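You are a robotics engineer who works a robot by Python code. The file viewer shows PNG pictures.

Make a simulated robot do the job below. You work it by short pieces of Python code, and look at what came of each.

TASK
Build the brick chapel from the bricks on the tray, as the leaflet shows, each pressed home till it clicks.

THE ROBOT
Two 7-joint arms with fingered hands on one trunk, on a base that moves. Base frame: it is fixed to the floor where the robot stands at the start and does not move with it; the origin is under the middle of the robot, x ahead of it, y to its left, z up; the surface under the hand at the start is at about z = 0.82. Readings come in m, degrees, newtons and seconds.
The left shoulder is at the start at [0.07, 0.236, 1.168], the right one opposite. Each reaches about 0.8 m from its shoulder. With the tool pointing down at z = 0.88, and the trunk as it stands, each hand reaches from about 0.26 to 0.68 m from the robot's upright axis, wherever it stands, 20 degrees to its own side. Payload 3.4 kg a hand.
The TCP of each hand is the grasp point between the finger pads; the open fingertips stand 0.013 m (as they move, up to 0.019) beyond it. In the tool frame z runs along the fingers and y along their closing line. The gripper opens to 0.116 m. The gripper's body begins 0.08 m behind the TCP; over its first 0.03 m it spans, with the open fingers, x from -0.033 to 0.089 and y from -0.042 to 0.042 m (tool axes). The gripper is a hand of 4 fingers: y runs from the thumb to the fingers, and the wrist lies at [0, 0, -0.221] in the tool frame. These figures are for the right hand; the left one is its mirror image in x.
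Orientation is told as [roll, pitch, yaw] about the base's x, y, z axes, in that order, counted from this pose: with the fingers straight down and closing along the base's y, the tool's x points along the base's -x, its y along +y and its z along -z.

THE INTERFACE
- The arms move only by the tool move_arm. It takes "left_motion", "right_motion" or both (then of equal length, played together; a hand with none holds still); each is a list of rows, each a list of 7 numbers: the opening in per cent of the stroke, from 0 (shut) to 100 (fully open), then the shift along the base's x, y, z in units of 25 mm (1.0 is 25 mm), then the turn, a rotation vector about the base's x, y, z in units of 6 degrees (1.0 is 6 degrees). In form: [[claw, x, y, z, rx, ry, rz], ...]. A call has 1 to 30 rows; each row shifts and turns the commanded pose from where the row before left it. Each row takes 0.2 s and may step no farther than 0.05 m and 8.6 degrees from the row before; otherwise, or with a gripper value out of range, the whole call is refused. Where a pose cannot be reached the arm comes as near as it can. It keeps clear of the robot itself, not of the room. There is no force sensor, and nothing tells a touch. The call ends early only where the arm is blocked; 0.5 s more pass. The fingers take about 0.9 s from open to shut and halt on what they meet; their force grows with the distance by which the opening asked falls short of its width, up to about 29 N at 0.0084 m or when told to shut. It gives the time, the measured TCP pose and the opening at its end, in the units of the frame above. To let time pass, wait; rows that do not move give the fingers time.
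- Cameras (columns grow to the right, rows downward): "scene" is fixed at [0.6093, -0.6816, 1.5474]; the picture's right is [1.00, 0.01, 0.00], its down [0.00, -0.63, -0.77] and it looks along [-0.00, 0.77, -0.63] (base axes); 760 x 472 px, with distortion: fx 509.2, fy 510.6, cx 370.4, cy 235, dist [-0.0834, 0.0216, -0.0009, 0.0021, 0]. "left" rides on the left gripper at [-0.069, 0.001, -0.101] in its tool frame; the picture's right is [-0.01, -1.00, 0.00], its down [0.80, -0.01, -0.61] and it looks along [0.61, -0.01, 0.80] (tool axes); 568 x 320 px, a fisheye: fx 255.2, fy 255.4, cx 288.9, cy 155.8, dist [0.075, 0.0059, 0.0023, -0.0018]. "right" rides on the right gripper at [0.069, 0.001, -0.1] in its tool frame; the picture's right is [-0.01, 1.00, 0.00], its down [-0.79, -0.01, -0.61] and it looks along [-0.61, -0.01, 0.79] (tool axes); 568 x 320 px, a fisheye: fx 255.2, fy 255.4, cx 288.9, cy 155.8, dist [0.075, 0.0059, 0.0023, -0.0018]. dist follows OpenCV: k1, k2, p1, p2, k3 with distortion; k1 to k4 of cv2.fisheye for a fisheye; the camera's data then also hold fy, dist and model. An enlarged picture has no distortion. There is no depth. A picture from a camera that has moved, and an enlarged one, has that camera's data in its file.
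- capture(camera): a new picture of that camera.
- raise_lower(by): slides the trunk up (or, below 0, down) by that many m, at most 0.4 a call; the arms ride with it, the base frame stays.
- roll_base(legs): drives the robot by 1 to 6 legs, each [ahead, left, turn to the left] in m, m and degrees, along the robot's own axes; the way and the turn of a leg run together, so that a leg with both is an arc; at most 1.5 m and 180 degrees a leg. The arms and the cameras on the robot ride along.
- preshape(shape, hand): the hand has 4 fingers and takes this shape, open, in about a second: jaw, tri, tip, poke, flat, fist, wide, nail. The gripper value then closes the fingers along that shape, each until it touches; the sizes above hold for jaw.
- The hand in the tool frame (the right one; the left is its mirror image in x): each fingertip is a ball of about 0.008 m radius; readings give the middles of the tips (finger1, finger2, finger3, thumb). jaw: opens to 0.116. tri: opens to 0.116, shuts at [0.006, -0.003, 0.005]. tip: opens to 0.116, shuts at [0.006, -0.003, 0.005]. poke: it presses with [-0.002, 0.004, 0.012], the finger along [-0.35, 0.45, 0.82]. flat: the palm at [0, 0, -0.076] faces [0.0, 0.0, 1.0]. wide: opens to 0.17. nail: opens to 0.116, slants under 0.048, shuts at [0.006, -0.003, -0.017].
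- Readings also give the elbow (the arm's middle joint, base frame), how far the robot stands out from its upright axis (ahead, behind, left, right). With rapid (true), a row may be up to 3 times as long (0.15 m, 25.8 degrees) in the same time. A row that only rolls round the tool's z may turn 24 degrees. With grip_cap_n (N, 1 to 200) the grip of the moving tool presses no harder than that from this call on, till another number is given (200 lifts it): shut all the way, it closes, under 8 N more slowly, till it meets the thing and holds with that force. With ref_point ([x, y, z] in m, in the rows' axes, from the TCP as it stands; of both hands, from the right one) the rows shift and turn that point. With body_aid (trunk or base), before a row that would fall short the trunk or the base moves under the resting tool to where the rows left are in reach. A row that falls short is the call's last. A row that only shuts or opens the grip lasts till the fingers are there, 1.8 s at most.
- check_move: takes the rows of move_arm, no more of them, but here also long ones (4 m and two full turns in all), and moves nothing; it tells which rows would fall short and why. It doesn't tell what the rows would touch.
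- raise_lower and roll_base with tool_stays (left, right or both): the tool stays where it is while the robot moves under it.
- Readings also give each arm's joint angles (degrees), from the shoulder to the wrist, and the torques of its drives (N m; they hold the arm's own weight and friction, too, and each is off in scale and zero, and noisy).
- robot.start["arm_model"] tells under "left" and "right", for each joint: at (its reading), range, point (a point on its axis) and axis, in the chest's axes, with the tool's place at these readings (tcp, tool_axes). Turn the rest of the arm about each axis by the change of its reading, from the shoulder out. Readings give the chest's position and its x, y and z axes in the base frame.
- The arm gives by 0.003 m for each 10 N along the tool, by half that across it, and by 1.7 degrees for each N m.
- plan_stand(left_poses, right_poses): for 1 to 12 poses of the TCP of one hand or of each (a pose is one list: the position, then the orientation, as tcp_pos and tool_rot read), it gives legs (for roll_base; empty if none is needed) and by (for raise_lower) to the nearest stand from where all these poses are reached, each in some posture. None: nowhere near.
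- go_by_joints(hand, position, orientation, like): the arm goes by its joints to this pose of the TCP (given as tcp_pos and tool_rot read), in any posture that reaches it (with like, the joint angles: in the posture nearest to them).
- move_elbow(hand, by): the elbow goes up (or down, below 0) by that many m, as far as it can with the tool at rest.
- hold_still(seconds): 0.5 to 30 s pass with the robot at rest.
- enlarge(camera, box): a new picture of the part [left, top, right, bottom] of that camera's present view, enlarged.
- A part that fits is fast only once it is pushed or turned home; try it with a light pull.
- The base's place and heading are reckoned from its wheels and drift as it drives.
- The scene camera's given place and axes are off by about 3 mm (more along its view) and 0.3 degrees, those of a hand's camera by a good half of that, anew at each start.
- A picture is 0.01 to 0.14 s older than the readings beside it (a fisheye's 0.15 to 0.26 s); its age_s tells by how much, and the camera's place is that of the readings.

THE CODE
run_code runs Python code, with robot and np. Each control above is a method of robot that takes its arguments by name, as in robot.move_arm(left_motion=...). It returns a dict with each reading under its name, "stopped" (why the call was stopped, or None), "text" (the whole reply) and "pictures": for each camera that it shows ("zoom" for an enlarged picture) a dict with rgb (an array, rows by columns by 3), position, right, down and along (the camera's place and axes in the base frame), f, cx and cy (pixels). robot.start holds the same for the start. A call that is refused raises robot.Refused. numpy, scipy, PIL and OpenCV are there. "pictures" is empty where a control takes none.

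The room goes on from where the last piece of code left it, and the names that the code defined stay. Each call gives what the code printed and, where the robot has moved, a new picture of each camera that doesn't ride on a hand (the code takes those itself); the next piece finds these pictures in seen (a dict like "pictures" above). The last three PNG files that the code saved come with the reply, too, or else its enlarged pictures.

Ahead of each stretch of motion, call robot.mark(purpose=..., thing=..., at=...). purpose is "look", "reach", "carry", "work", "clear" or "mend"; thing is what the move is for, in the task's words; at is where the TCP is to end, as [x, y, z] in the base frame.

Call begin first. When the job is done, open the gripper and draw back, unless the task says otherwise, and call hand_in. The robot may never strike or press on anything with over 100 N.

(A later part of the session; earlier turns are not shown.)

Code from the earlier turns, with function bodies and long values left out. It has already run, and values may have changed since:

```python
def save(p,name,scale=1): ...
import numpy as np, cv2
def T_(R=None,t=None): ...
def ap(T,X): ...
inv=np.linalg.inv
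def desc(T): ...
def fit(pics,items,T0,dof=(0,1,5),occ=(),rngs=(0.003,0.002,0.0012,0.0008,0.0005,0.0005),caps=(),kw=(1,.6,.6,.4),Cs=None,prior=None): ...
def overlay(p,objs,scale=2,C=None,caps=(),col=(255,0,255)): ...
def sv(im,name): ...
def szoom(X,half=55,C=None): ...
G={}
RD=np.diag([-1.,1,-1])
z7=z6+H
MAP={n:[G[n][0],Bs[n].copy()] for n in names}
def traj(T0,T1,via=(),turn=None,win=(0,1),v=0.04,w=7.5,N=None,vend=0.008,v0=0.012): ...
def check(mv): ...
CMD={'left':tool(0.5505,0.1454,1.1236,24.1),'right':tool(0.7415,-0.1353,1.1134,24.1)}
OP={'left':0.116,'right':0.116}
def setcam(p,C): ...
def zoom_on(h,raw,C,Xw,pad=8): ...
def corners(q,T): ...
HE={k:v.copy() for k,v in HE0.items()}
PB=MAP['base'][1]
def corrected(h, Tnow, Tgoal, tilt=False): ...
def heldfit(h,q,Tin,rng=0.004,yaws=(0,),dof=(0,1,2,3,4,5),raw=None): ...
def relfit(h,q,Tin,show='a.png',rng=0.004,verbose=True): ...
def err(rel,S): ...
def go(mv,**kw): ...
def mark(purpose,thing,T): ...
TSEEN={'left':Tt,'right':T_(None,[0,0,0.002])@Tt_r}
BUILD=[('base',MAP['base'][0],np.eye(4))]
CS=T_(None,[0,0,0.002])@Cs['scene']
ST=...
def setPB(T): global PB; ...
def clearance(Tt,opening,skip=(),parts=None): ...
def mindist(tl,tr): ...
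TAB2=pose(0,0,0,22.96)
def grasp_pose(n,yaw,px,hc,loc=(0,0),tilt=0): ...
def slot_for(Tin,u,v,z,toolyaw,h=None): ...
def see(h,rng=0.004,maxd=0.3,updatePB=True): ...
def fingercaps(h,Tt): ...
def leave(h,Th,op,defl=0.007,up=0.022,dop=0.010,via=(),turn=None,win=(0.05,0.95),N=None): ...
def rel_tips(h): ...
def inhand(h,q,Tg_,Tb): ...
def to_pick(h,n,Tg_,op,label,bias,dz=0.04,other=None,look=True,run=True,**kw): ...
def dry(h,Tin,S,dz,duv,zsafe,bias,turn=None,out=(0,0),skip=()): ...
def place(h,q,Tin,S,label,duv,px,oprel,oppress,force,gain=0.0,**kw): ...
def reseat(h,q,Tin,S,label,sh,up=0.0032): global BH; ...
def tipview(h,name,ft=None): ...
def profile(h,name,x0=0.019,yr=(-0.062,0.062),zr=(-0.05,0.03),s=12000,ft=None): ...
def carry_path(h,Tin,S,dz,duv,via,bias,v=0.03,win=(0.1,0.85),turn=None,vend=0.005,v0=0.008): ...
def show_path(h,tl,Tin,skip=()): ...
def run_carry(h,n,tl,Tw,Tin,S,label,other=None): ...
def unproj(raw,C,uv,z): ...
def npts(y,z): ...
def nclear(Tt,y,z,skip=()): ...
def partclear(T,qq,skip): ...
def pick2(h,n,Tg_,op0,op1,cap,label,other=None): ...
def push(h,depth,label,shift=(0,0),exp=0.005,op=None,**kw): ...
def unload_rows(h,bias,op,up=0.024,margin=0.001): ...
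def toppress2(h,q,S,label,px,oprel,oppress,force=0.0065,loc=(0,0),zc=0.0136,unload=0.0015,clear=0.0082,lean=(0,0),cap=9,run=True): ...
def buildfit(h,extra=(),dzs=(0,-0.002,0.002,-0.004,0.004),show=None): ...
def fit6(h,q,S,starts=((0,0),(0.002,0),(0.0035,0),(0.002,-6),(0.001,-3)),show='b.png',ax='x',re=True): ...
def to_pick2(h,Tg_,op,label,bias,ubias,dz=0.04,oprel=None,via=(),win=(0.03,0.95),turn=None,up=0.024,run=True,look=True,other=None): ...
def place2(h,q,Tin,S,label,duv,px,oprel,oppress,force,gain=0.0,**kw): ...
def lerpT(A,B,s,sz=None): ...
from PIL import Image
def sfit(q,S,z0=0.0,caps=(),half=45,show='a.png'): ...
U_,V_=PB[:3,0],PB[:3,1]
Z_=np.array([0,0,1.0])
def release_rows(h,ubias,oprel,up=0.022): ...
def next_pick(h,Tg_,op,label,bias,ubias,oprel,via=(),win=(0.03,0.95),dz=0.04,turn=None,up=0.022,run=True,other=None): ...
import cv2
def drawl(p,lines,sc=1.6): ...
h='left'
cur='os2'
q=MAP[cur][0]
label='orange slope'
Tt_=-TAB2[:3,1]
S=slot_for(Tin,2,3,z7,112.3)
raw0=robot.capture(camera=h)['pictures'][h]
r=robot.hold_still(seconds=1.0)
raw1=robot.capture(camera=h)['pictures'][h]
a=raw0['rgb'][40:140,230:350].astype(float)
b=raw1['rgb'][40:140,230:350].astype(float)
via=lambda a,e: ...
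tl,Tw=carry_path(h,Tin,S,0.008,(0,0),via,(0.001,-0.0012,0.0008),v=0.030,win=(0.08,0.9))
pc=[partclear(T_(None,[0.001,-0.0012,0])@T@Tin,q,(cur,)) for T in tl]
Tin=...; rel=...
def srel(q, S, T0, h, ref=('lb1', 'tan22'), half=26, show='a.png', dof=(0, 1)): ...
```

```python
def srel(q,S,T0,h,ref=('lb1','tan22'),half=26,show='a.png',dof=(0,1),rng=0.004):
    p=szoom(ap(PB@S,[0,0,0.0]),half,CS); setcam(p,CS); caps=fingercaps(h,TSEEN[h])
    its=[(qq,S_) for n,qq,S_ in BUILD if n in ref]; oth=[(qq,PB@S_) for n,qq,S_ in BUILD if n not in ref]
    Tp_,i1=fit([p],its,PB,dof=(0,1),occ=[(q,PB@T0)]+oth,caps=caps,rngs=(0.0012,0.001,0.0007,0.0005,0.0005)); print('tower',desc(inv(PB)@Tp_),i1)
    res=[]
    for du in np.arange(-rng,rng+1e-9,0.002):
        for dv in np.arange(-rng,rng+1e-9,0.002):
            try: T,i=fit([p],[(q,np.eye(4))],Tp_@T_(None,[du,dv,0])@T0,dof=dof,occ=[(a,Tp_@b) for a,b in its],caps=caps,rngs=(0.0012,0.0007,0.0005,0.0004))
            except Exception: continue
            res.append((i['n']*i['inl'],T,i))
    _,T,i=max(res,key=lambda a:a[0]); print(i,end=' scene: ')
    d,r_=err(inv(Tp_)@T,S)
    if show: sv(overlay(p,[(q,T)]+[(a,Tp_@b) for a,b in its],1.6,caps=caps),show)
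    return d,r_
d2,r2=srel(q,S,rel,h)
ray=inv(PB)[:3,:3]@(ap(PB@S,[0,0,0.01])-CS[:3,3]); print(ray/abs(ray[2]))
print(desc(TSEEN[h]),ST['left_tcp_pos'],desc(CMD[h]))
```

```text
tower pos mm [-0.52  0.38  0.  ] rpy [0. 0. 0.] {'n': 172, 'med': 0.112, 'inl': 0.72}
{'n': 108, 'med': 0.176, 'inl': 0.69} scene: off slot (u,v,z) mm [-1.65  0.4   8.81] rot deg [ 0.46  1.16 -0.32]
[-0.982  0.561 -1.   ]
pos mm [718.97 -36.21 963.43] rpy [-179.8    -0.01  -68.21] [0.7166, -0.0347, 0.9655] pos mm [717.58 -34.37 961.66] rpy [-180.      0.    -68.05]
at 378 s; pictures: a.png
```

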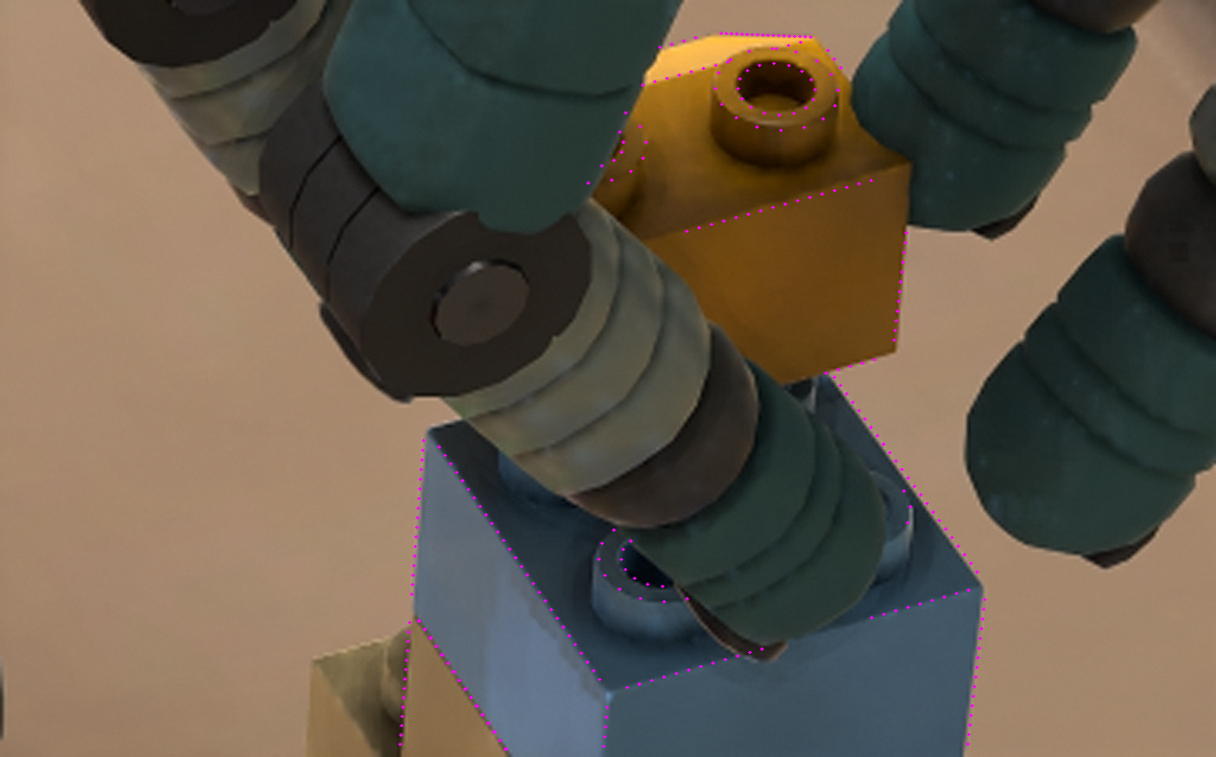

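```python
def both(h,q,Tin,S,los,ref=('lb1','tan22'),rng=0.002):
    Tg,Tin,rel,_=relfit(h,q,Tin,rng=0.002,dzs=(0,0.0015,-0.0015)); d,r_=err(rel,S)
    d2,r2=srel(q,S,rel,h,ref=ref,show='s.png',rng=rng)
    ray=inv(PB)[:3,:3]@(CS[:3,3]-ap(PB@S,[0,0,0.01])); ray=ray/ray[2]
    lo=(inv(Tg)@HE[h])[:3,3]-ap(rel,[0,0,q.h]); lo=lo/lo[2]
    A=(ray-lo)[:2]; b=(np.array(d)-np.array(d2))[:2]-ray[:2]*(d[2]-d2[2])
    t=A@b/(A@A); ph=np.array(d)+t*lo; ps_=np.array(d2)+(t+d[2]-d2[2])*ray
    print('BOTH: hand',np.round(ph,2),'scene',np.round(ps_,2),ST[h+'_joint torques'])
    return Tg,Tin,rel,(ph+ps_)/2,r_
def nudge(h,label,duvz,N=2,purpose='carry',exp=None,**kw):
    s=PB[:3,:3]@(np.array(duvz)*1e-3); Tc=T_(None,s)@CMD[h]
    mark(purpose,label,Tc); go({h:(traj(CMD[h],Tc,N=N,v=0.004,v0=0.003,vend=0.003),OP[h])},**kw)
    if exp is not None: TSEEN[h]=T_(None,[0,0,exp])@TSEEN[h]
nudge(h,label,(0.0,0.2,-5.0))
Tg,Tin,rel,d,r_=both(h,q,Tin,S,None)
```

```text
left t=378.7 rows 2 read-cmd mm [-0.7 -1.5  3.3] deg [-0.1 -0.1 -0.2] open 0.0248 q [82.3, -4.0, -75.6, 63.3, -103.9, 99.5, 62.7]
build {'n': 1745, 'med': 0.073, 'inl': 0.87} tcp-cmd mm [ 1.26 -0.98  2.78] rot [ 0.   -0.15 -0.14]
held {'n': 226, 'med': 0.064, 'inl': 0.94} in hand pos mm [ 28.09   0.36 -23.66] rpy [-0.77  0.44 90.03]
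off slot (u,v,z) mm [-0.18  0.35  4.96] rot deg [ 0.58  0.72 -0.26]
tower pos mm [-0.48  0.38  0.  ] rpy [0. 0. 0.] {'n': 146, 'med': 0.113, 'inl': 0.72}
{'n': 110, 'med': 0.115, 'inl': 0.78} scene: off slot (u,v,z) mm [-0.7   0.01  4.94] rot deg [ 0.58  0.72 -0.26]
BOTH: hand [-0.27  0.35  5.18] scene [-0.46 -0.13  5.18] [13.19, -0.23, 4.55, 1.52, -0.09, -0.1, -0.08]
at 379 s; pictures: scene, a.png, s.png
```

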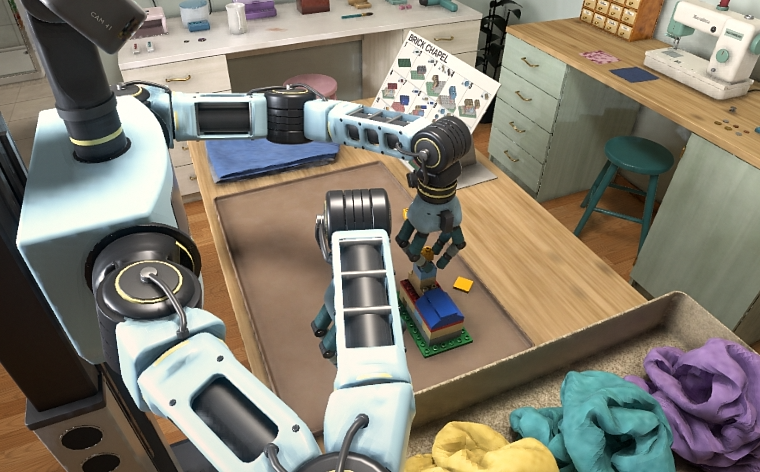

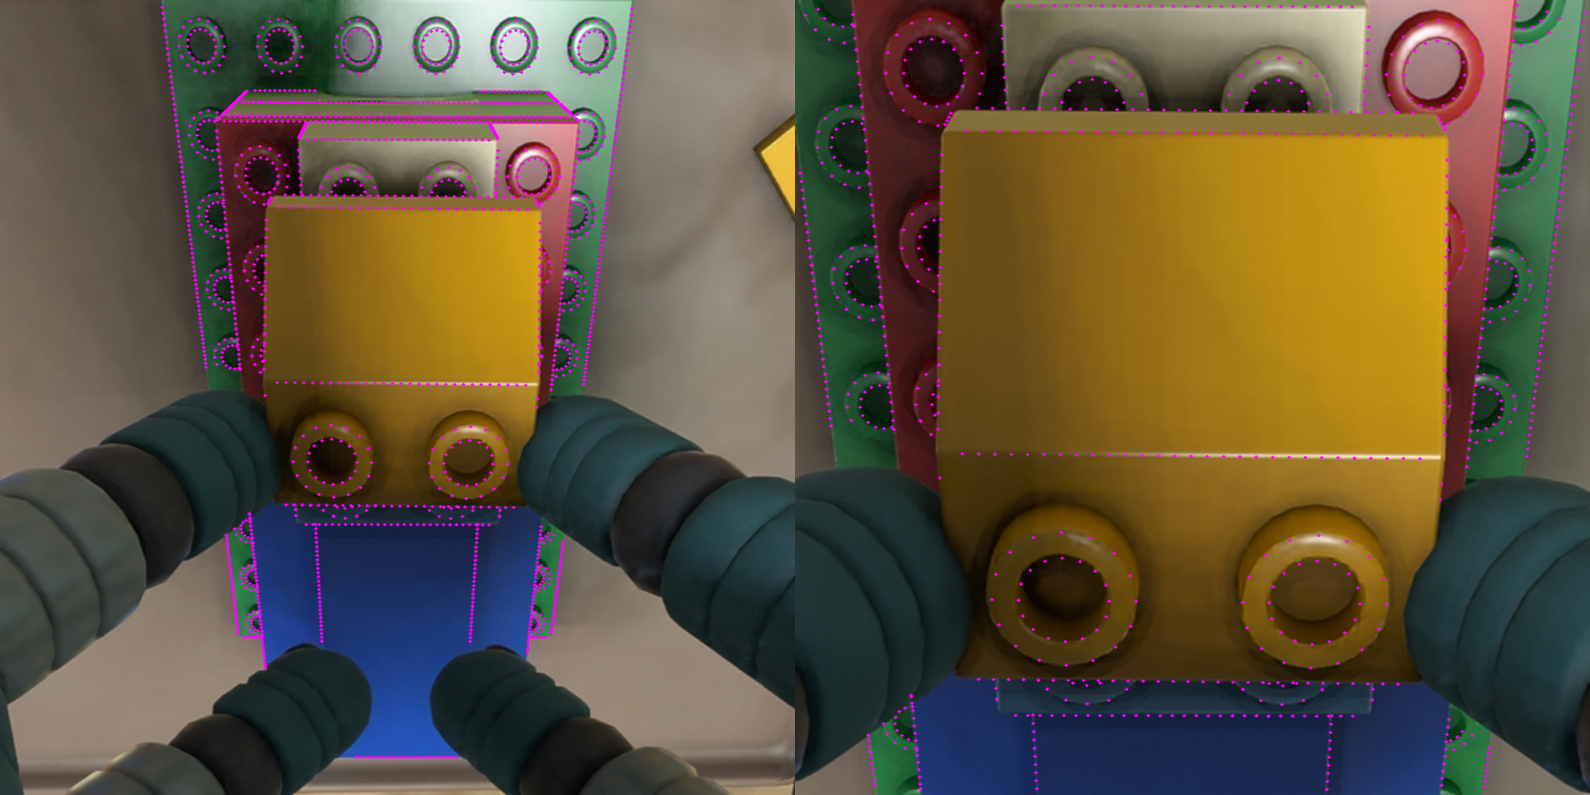

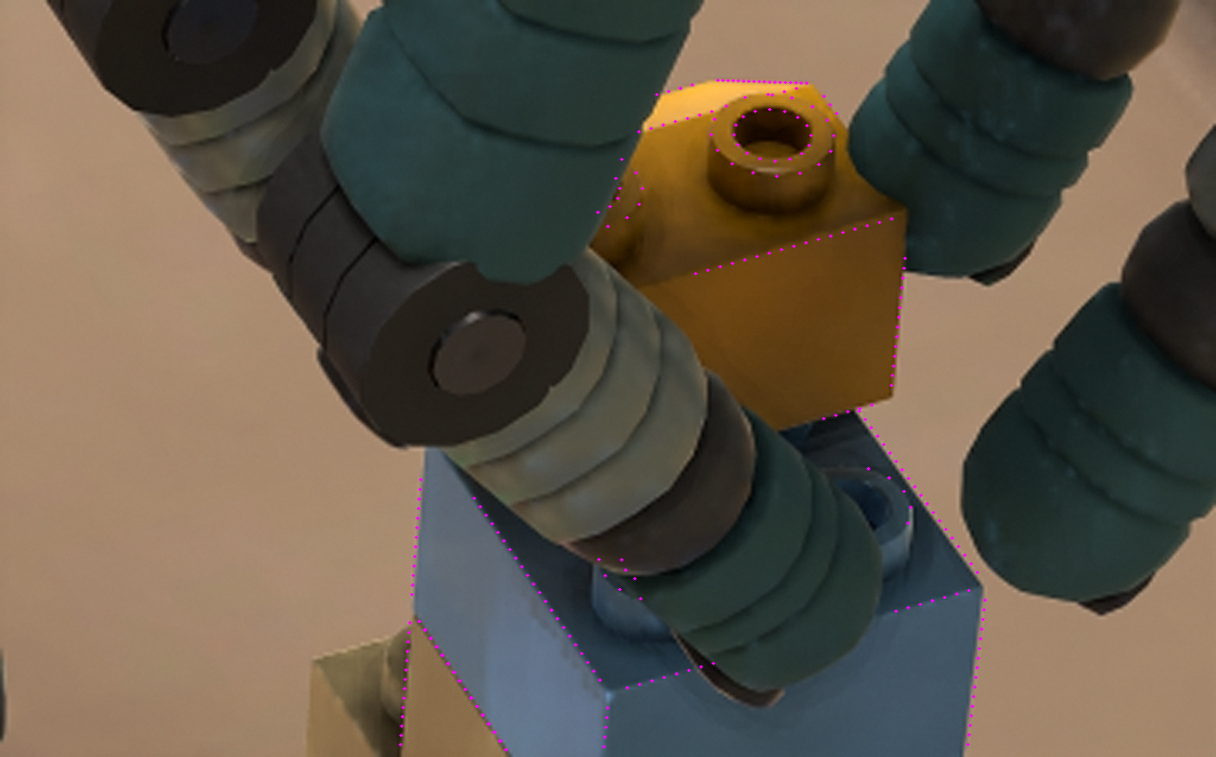

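```python
nudge(h,label,(0.2,0.0,-3.8),exp=0.0015)
Tg,Tin,rel,d,r_=both(h,q,Tin,S,None)
```

```text
left t=379.3 rows 2 read-cmd mm [-0.4  0.6  5.2] deg [ 0.2 -0.  -0.3] open 0.0248 q [82.1, -3.9, -75.9, 63.2, -104.0, 99.2, 62.6]
build {'n': 1769, 'med': 0.066, 'inl': 0.91} tcp-cmd mm [ 0.48 -0.68  3.69] rot [ 0.02 -0.22 -0.14]
held {'n': 227, 'med': 0.05, 'inl': 0.97} in hand pos mm [ 27.53   0.18 -23.28] rpy [ 1.71  0.82 90.28]
off slot (u,v,z) mm [ 0.01 -0.06  2.43] rot deg [ 1.03 -1.77 -0.03]
tower pos mm [-0.46  0.4   0.  ] rpy [0. 0. 0.] {'n': 133, 'med': 0.096, 'inl': 0.77}
{'n': 111, 'med': 0.098, 'inl': 0.83} scene: off slot (u,v,z) mm [-0.37  0.    2.49] rot deg [ 1.03 -1.77 -0.03]
BOTH: hand [-0.1  -0.07  2.73] scene [-0.13 -0.14  2.73] [12.25, -0.75, 3.63, 0.99, -0.18, -0.07, -0.15]
at 379 s; pictures: scene, a.png, s.png
```

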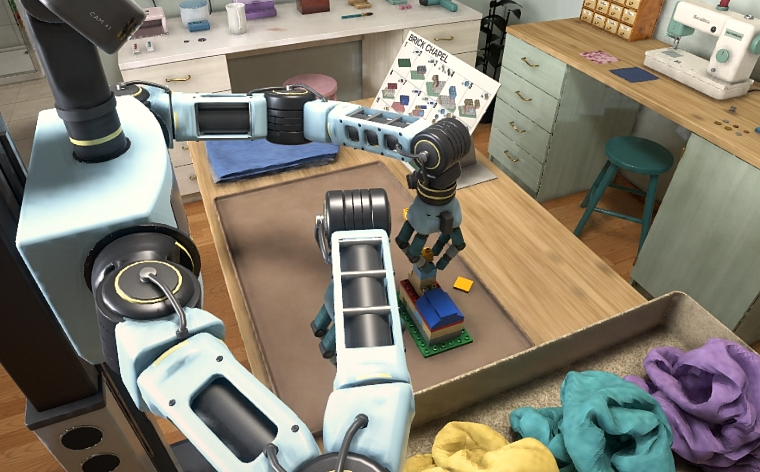

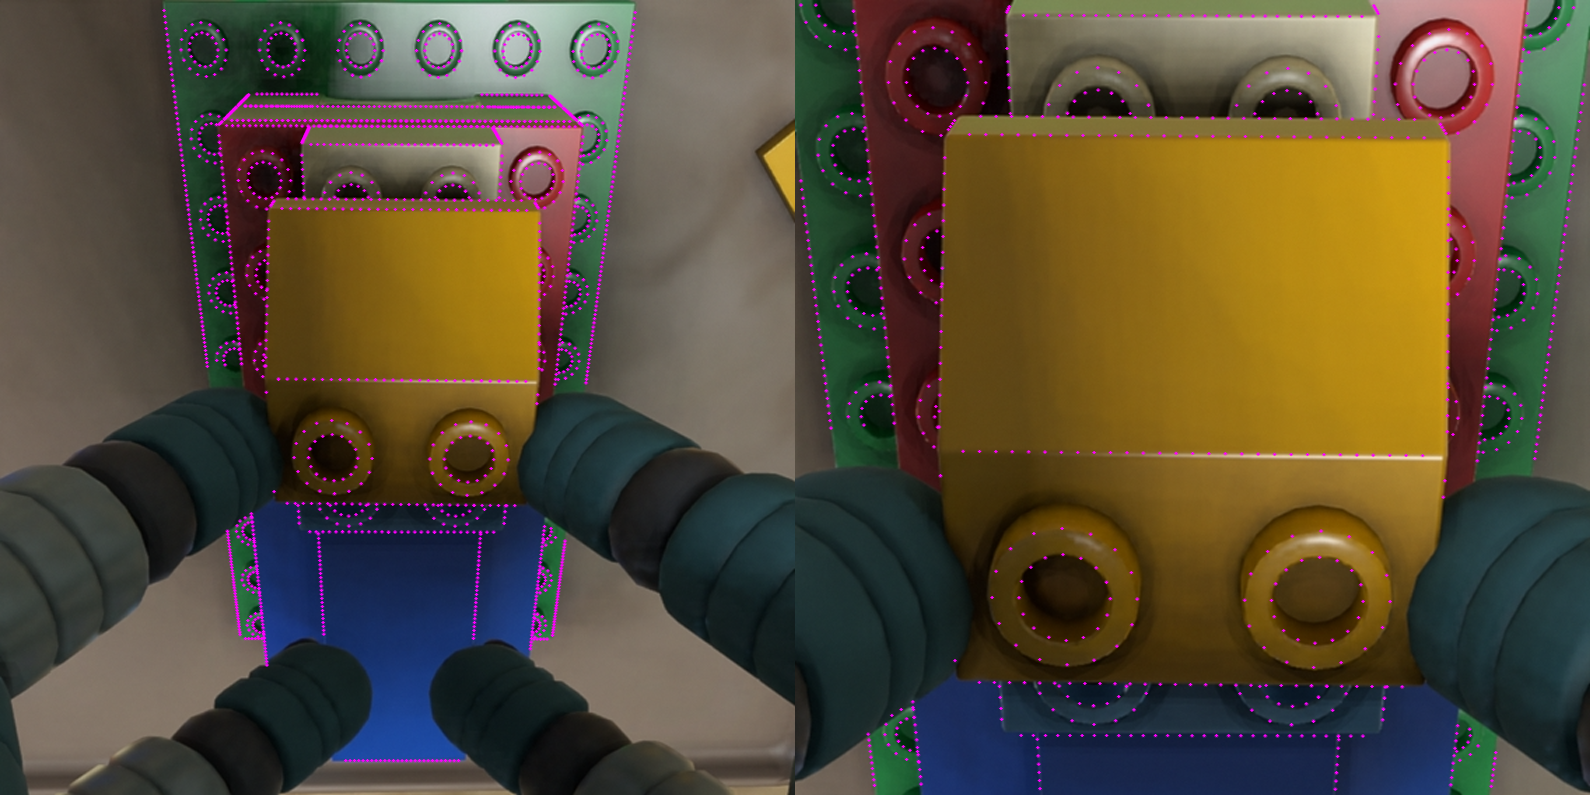

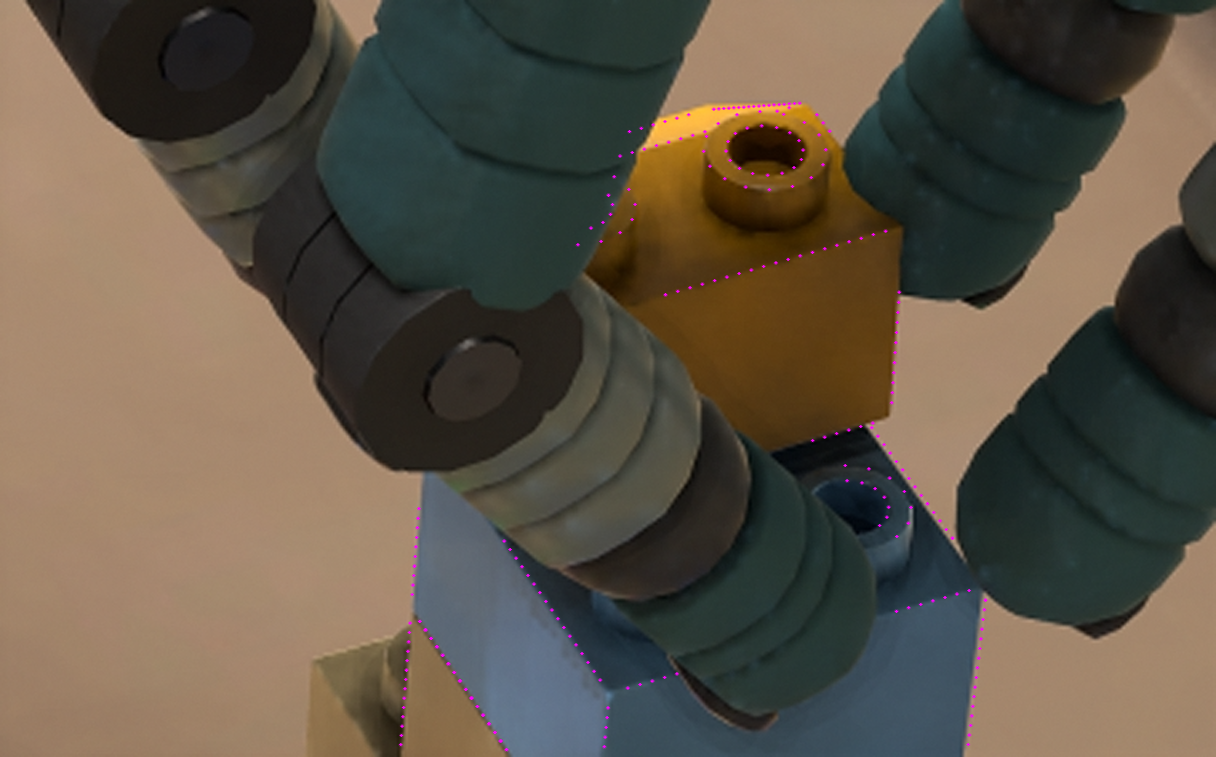

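```python
push(h,0.0072,label,shift=(0.0002,0),exp=0.0035,op=0.008,grip_cap_n=11)
Tg,T,d,r_=fit6(h,q,S,starts=((0,0),(0.0015,0),(0.003,0)))
print('in hand',desc(inv(T_(RD))@T))
d2,r2=srel(q,S,inv(Tg)@T,h,show='s.png',rng=0.002)
```

```text
left t=380.1 rows 3 read-cmd mm [-1.1 -0.8  7.4] deg [ 0.4 -0.1 -0.4] open 0.0244 q [81.7, -4.0, -76.3, 63.1, -104.3, 98.8, 62.5]
build {'n': 1554, 'med': 0.106, 'inl': 0.73} -0.002 tcp-cmd mm [ 0.96 -0.9   6.44] rot [ 0.22 -0.16 -0.22]
{'n': 197, 'med': 0.055, 'inl': 0.93} off slot (u,v,z) mm [-0.14  0.17 -0.41] rot deg [ 0.02  1.41 -0.26]
[8.51, -0.39, 1.8, 1.32, 0.34, 0.13, -0.04] [[-0.0189, 0.0204, 0.0039], [0.019, 0.0055, 0.0001], [0.019, -0.0074, -0.0006], [-0.0182, -0.0213, 0.0041]]
in hand pos mm [ 28.18   0.37 -21.78] rpy [-1.27 -0.21 90.12]
tower pos mm [-0.51  0.37  0.  ] rpy [0. 0. 0.] {'n': 97, 'med': 0.088, 'inl': 0.87}
{'n': 92, 'med': 0.125, 'inl': 0.6} scene: off slot (u,v,z) mm [-0.96  0.06 -0.44] rot deg [ 0.02  1.41 -0.26]
at 380 s; pictures: scene, b.png, s.png
```

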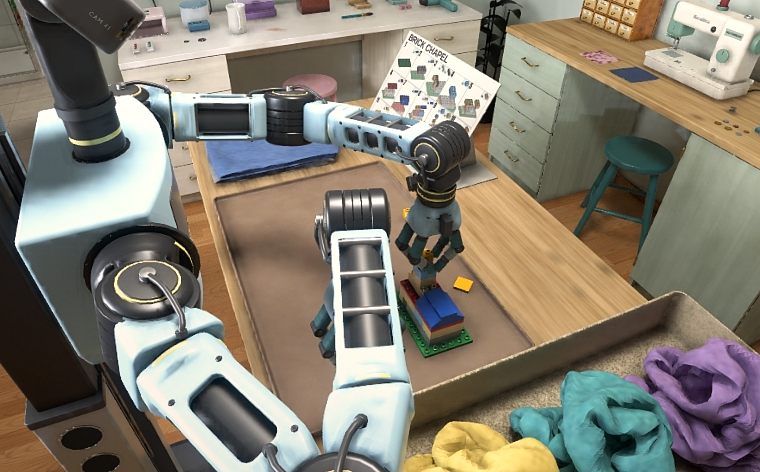

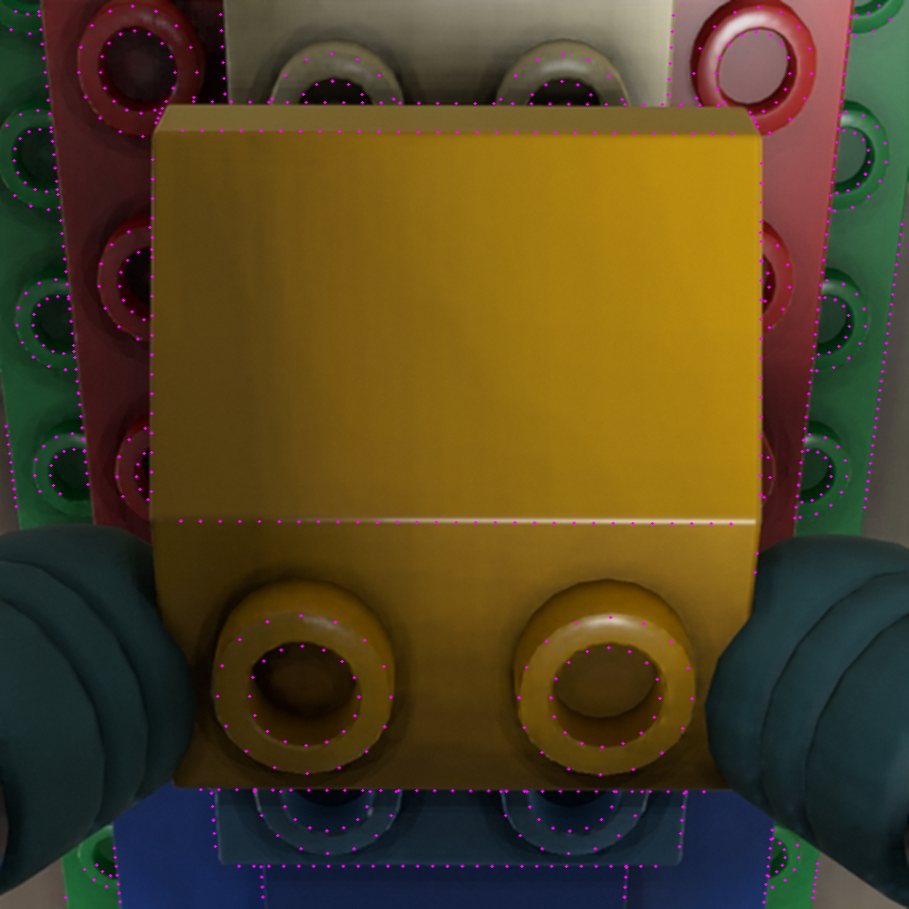

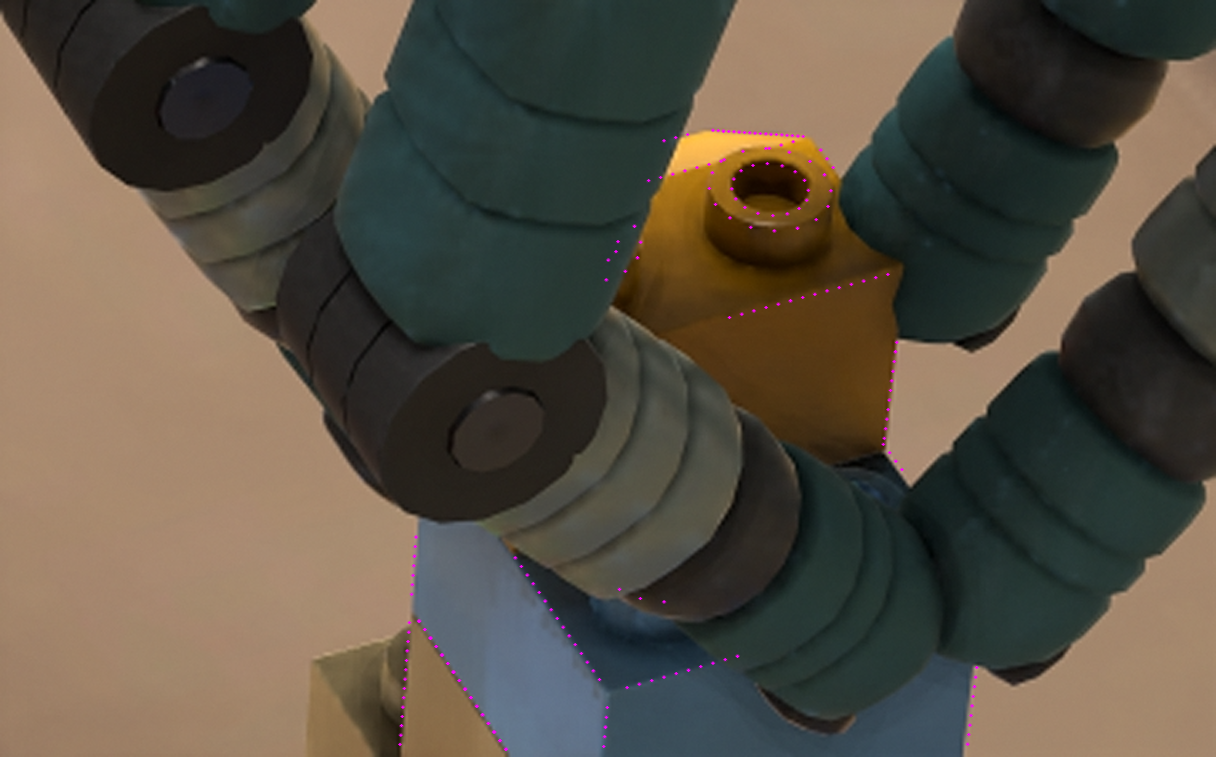

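```python
BUILD.append((cur,q,S)); setPB(PB)
Tg_=grasp_pose('os1',101.35,-0.019,0.0168,loc=(-0.001,0.008))
print(desc(inv(TAB2)@MAP['os1'][1]),ap(inv(TAB2)@Tg_,[-0.019,0.028,0.005]),ap(inv(TAB2)@Tg_,[-0.019,-0.028,0.005]))
next_pick(h,Tg_,0.040,'second orange slope',(0.002,-0.001,0.0015),(0.001,-0.001,0.002),0.046,via=[[0.712,0.03,0.975],[0.708,0.20,0.90]],dz=0.026,up=0.024)
Tp_,Tb_=sfit(MAP['os2'][0],BUILD[-1][2],half=34)
print(ST['left_fingertips'],desc(inv(Tg_)@TSEEN[h]))
```

```text
pos mm [752.23 -47.53 822.  ] rpy [  0.     0.   -11.61] [ 0.7254 -0.0339  0.8388] [ 0.7803 -0.0451  0.8388]
unload [-0.   0.1  4.4]
rows 14 hands 0.238 clear [-0.7, 6.9, 6.9, 13.2, 13.7, 6.9, 16.6, 50.0, 83.9, 77.0, 47.5, 29.2, 18.2, 12.4]
every row is in reach (14 rows)
left t=384.1 rows 14 read-cmd mm [-0.5 -1.9  3.3] deg [-0.   0.1 -0. ] open 0.0403 q [75.8, 23.3, -77.4, 57.0, -104.5, 88.5, 19.8]
seen ['os1'] med px 0.29 tcp-cmd mm [ 1.79 -1.86  2.25] rot [ 0.19 -0.02 -0.1 ] 
plate moved pos mm [-0.27 -0.05  0.  ] rpy [ 0.   0.  -0.5] {'n': 251, 'med': 0.067, 'inl': 0.82}
{'n': 298, 'med': 0.119, 'inl': 0.63} z only: off slot (u,v,z) mm [0.   0.   0.24] rot deg [0. 0. 0.]
[[-0.0188, 0.0288, 0.0045], [0.019, 0.0277, 0.0048], [0.0191, -0.0278, 0.0055], [-0.0192, -0.0285, 0.0046]] pos mm [  0.8    0.38 -26.75] rpy [ 0.06 -0.18  0.1 ]
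at 384 s; pictures: scene, r.png, a.png
```

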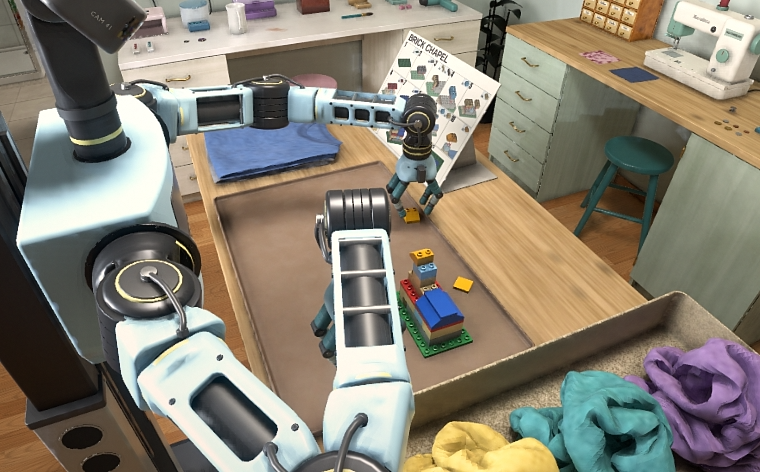

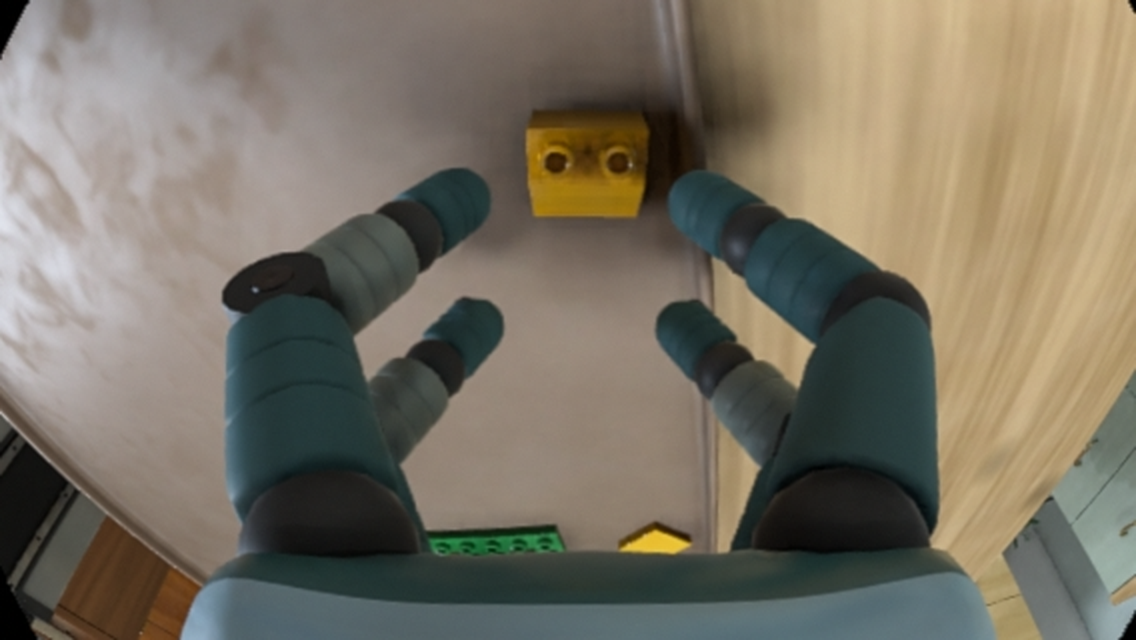

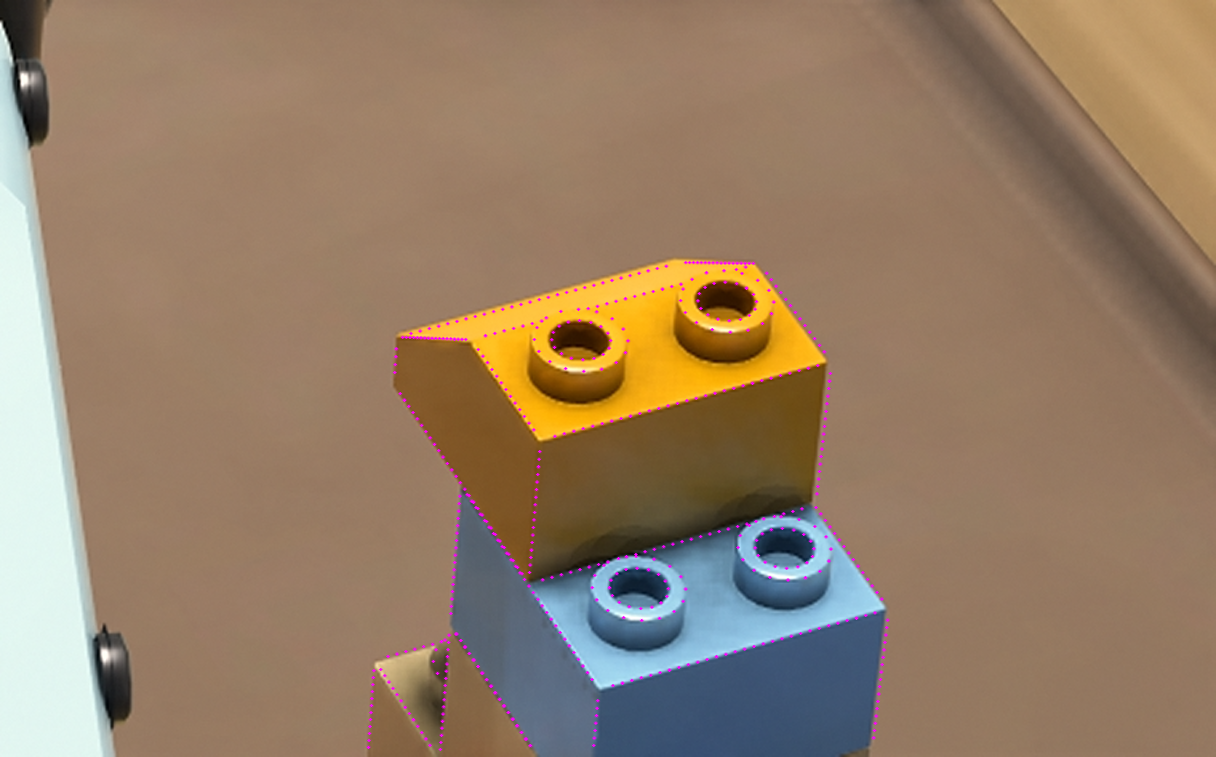

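```python
Tt,pics,items,C2,raw=see('left',updatePB=False)
qo,To1=MAP['os1']; c=(inv(TAB2)@To1)[:3,3]
ts=np.linspace(c[1]-0.04,c[1]+0.03,25)
L=[(ap(TAB2,np.c_[np.full(25,n_),ts,np.full(25,z)]),col) for n_,z,col in ((0.775,0.822,(255,0,0)),(0.780,0.822,(0,255,0)),(0.780,0.833,(0,0,255)),(0.785,0.833,(255,255,0)),(0.790,0.833,(0,255,255)))]
p=zoom_on('left',raw,C2,np.vstack([l[0] for l in L]+[corners(qo,To1)]),pad=4)
Image.fromarray(drawl(p,L)).save('a.png')
ps=szoom(ap(TAB2,[0.775,c[1]-0.01,0.83]),22,CS); setcam(ps,CS)
Image.fromarray(drawl(ps,L)).save('b.png')
```

```text
seen ['os1'] med px 0.28 tcp-cmd mm [ 1.78 -1.85  2.26] rot [ 0.17 -0.03 -0.1 ]
at 384 s; pictures: a.png, b.png
```

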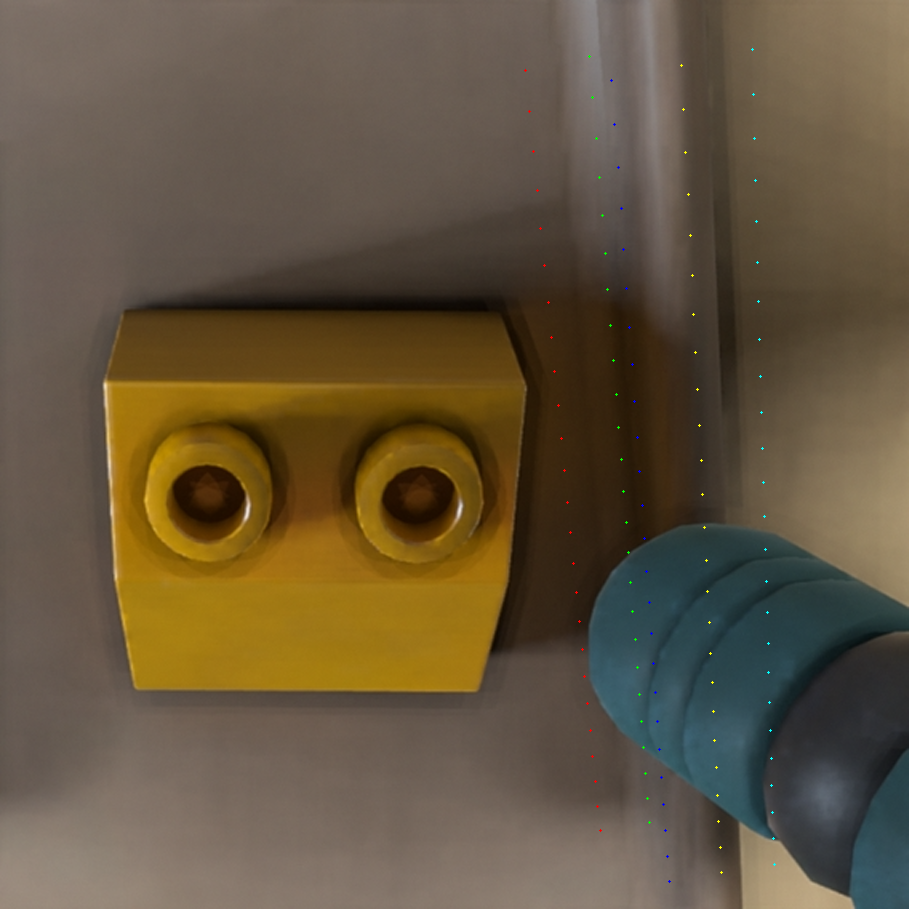

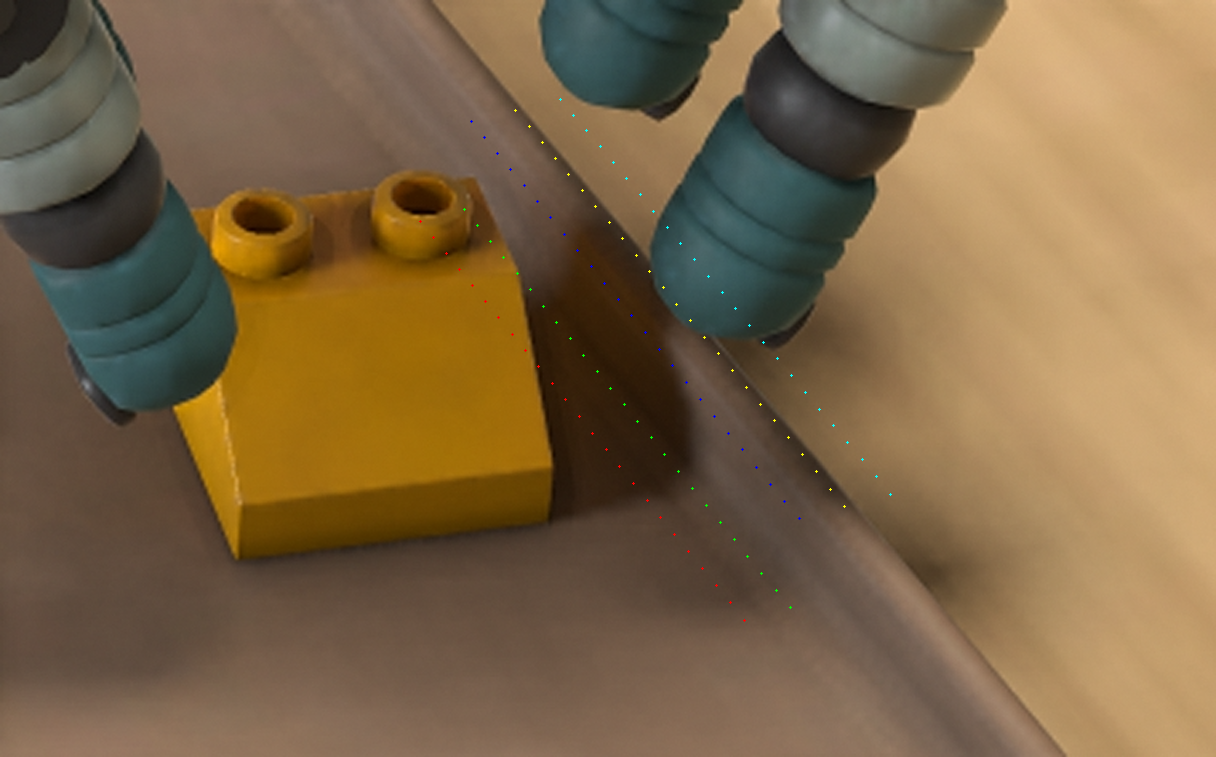

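```python
cur='os1'; q=MAP[cur][0]; label='second orange slope'
Tg_=grasp_pose('os1',101.35,-0.019,0.0168,loc=(-0.0012,0.0078))
Tc=corrected(h,TSEEN[h],Tg_)
tl=[lerpT(CMD[h],Tc,s,sz) for s,sz in ((0.6,0.25),(1,0.58),(1,0.82),(1,0.96),(1,1),(1,1))]; ops=[0.0368,0.0368,0.0368,0.033,0.027,0.012]
mv={h:(tl,ops)}; c=check(mv); print(c); assert c.startswith('every')
mark('reach',label,Tc); go(mv,grip_cap_n=6)
Tin,info=inhand(h,q,Tg_,MAP[cur][1])
pz=szoom(ap(MAP[cur][1],[0,0,0.02]),28,CS); save(pz,'a.png',1.4)
```

```text
every row is in reach (6 rows)
left t=386.0 rows 6 read-cmd mm [-0.5 -0.1  3.1] deg [-0.   0.1 -0.1] open 0.0245 q [73.6, 22.3, -78.2, 54.4, -105.4, 85.4, 18.5]
[[-0.0187, 0.0224, 0.0043], [0.0188, 0.0121, 0.0014], [0.0187, -0.0109, 0.0025], [-0.0186, -0.021, 0.0047]] [14.62, 0.49, 4.33, 1.92, 0.02, -0.12, -0.08]
in hand pos mm [  9.03   0.26 -21.35] rpy [ -0.35  -0.   -88.76] {'n': 251, 'med': 0.047, 'inl': 0.88}
at 386 s; pictures: scene, g.png, a.png
```

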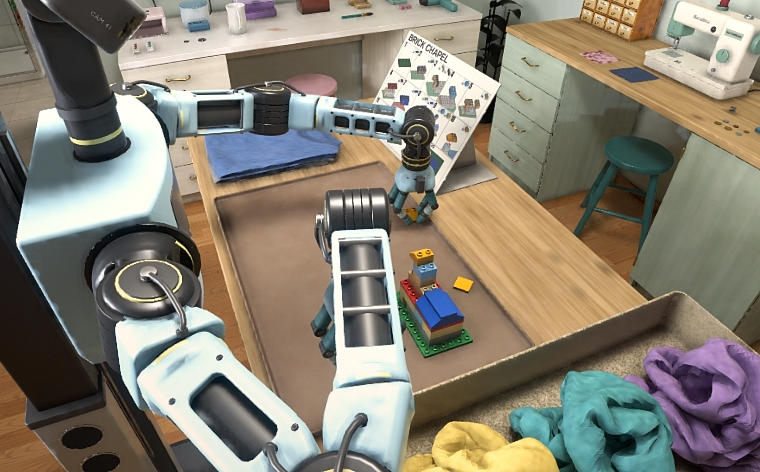

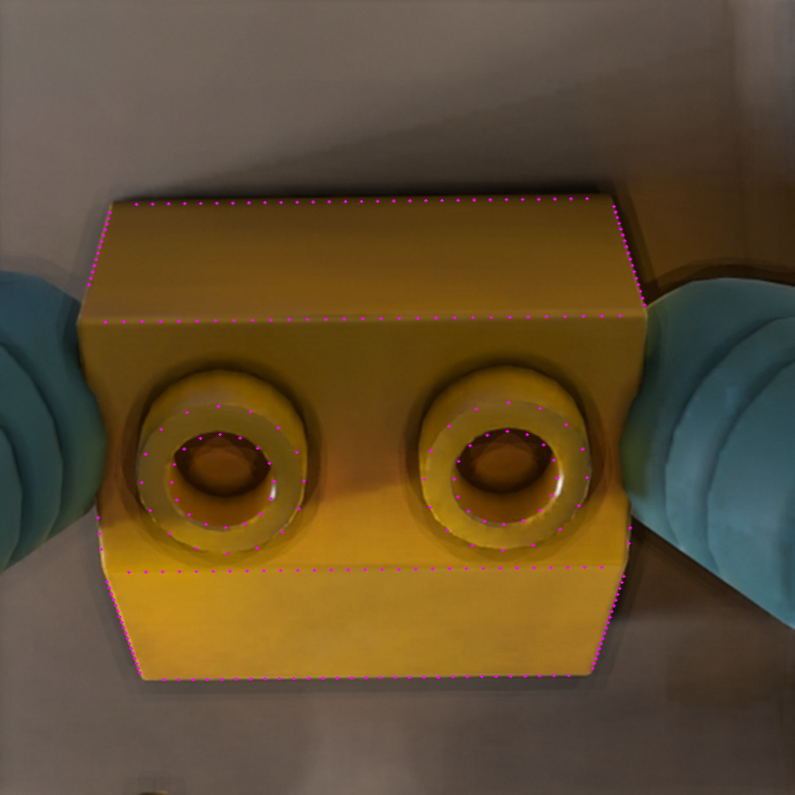

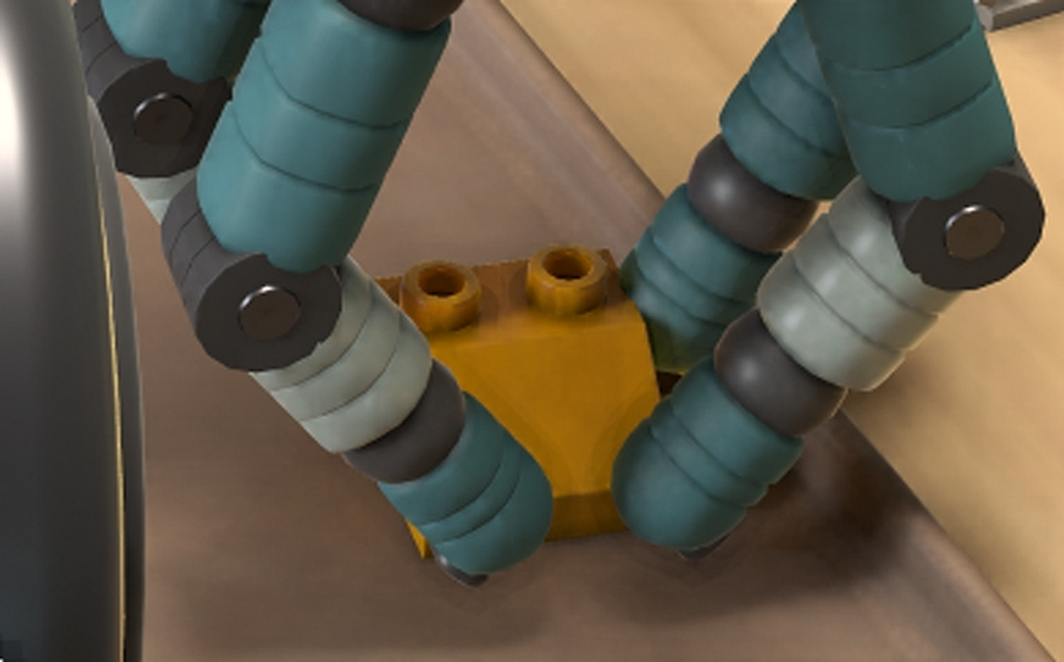

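```python
S=slot_for(Tin,4,3,z7,112.3); print(desc(S))
N_=TAB2[:3,0]
via=lambda a,e:[a+0.016*Z_-0.002*N_, a+0.06*Z_-0.012*N_+0.04*Tt_, np.r_[(0.36*a+0.64*e)[:2],e[2]+0.028], e+0.034*Z_-0.004*U_, e+0.016*Z_+0.0018*U_]
tl,Tw=carry_path(h,Tin,S,0.008,(0.0022,0),via,(0.001,-0.001,0.002),v=0.028,win=(0.1,0.8),v0=0.006)
pc=[partclear(T_(None,[0.001,-0.001,0.002])@T@Tin,q,(cur,)) for T in tl]; print(pc)
show_path(h,tl,Tin,skip=(cur,))
```

```text
pos mm [-16.    0.  108.8] rpy [ 0.  0. 90.]
[(193.7, 'otile'), (180.4, 'base'), (164.1, 'base'), (148.4, 'base'), (134.5, 'red2'), (111.2, 'os2'), (86.7, 'os2'), (61.8, 'os2'), (36.7, 'os2'), (16.0, 'os2'), (15.8, 'os2'), (16.4, 'os2'), (10.8, 'os2'), (3.3, 'os2'), (2.3, 'os2')]
every row is in reach (15 rows) 0.228
[0.7093 0.2382 0.8547] 101.4 uvz [-12.9   9.   11.4] [(175.0, 'otile')]
[0.7112 0.223  0.8753] 101.5 uvz [-12.    8.7  32. ] [(164.5, 'base')]
[0.7135 0.2028 0.8942] 102.2 uvz [-10.7   8.4  50.8] [(150.5, 'base')]
[0.7149 0.1804 0.9105] 103.1 uvz [-9.4  7.9 67.1] [(134.8, 'os2')]
[0.7159 0.1572 0.9256] 104.2 uvz [-8.   7.4 82.2] [(111.8, 'os2')]
[0.7167 0.1335 0.94  ] 105.4 uvz [-6.6  6.9 96.7] [(89.7, 'os2')]
[0.7173 0.1094 0.9538] 106.7 uvz [ -5.2   6.4 110.5] [(66.4, 'os2')]
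[0.718  0.0847 0.9663] 107.9 uvz [ -3.8   5.8 123. ] [(43.9, 'os2')]
[0.7187 0.0591 0.977 ] 109.1 uvz [ -2.3   5.2 133.6] [(23.6, 'os2')]
[0.7195 0.0325 0.985 ] 110.0 uvz [ -0.7   4.7 141.6] [(18.0, 'os2')]
[0.7203 0.0052 0.9892] 110.7 uvz [  0.9   4.1 145.8] [(22.2, 'os2')]
[ 0.7213 -0.0225  0.9898] 110.9 uvz [  2.5   3.5 146.5] [(22.8, 'os2')]
[ 0.7228 -0.0472  0.9842] 110.9 uvz [  4.    3.  140.8] [(17.7, 'os2')]
[ 0.7237 -0.0495  0.9669] 110.9 uvz [  4.1   3.  123.6] [(3.0, 'os2')]
[ 0.7234 -0.0487  0.9582] 110.9 uvz [  4.1   3.  114.8] [(-1.3, 'os2')]
at 386 s; pictures: scene
```

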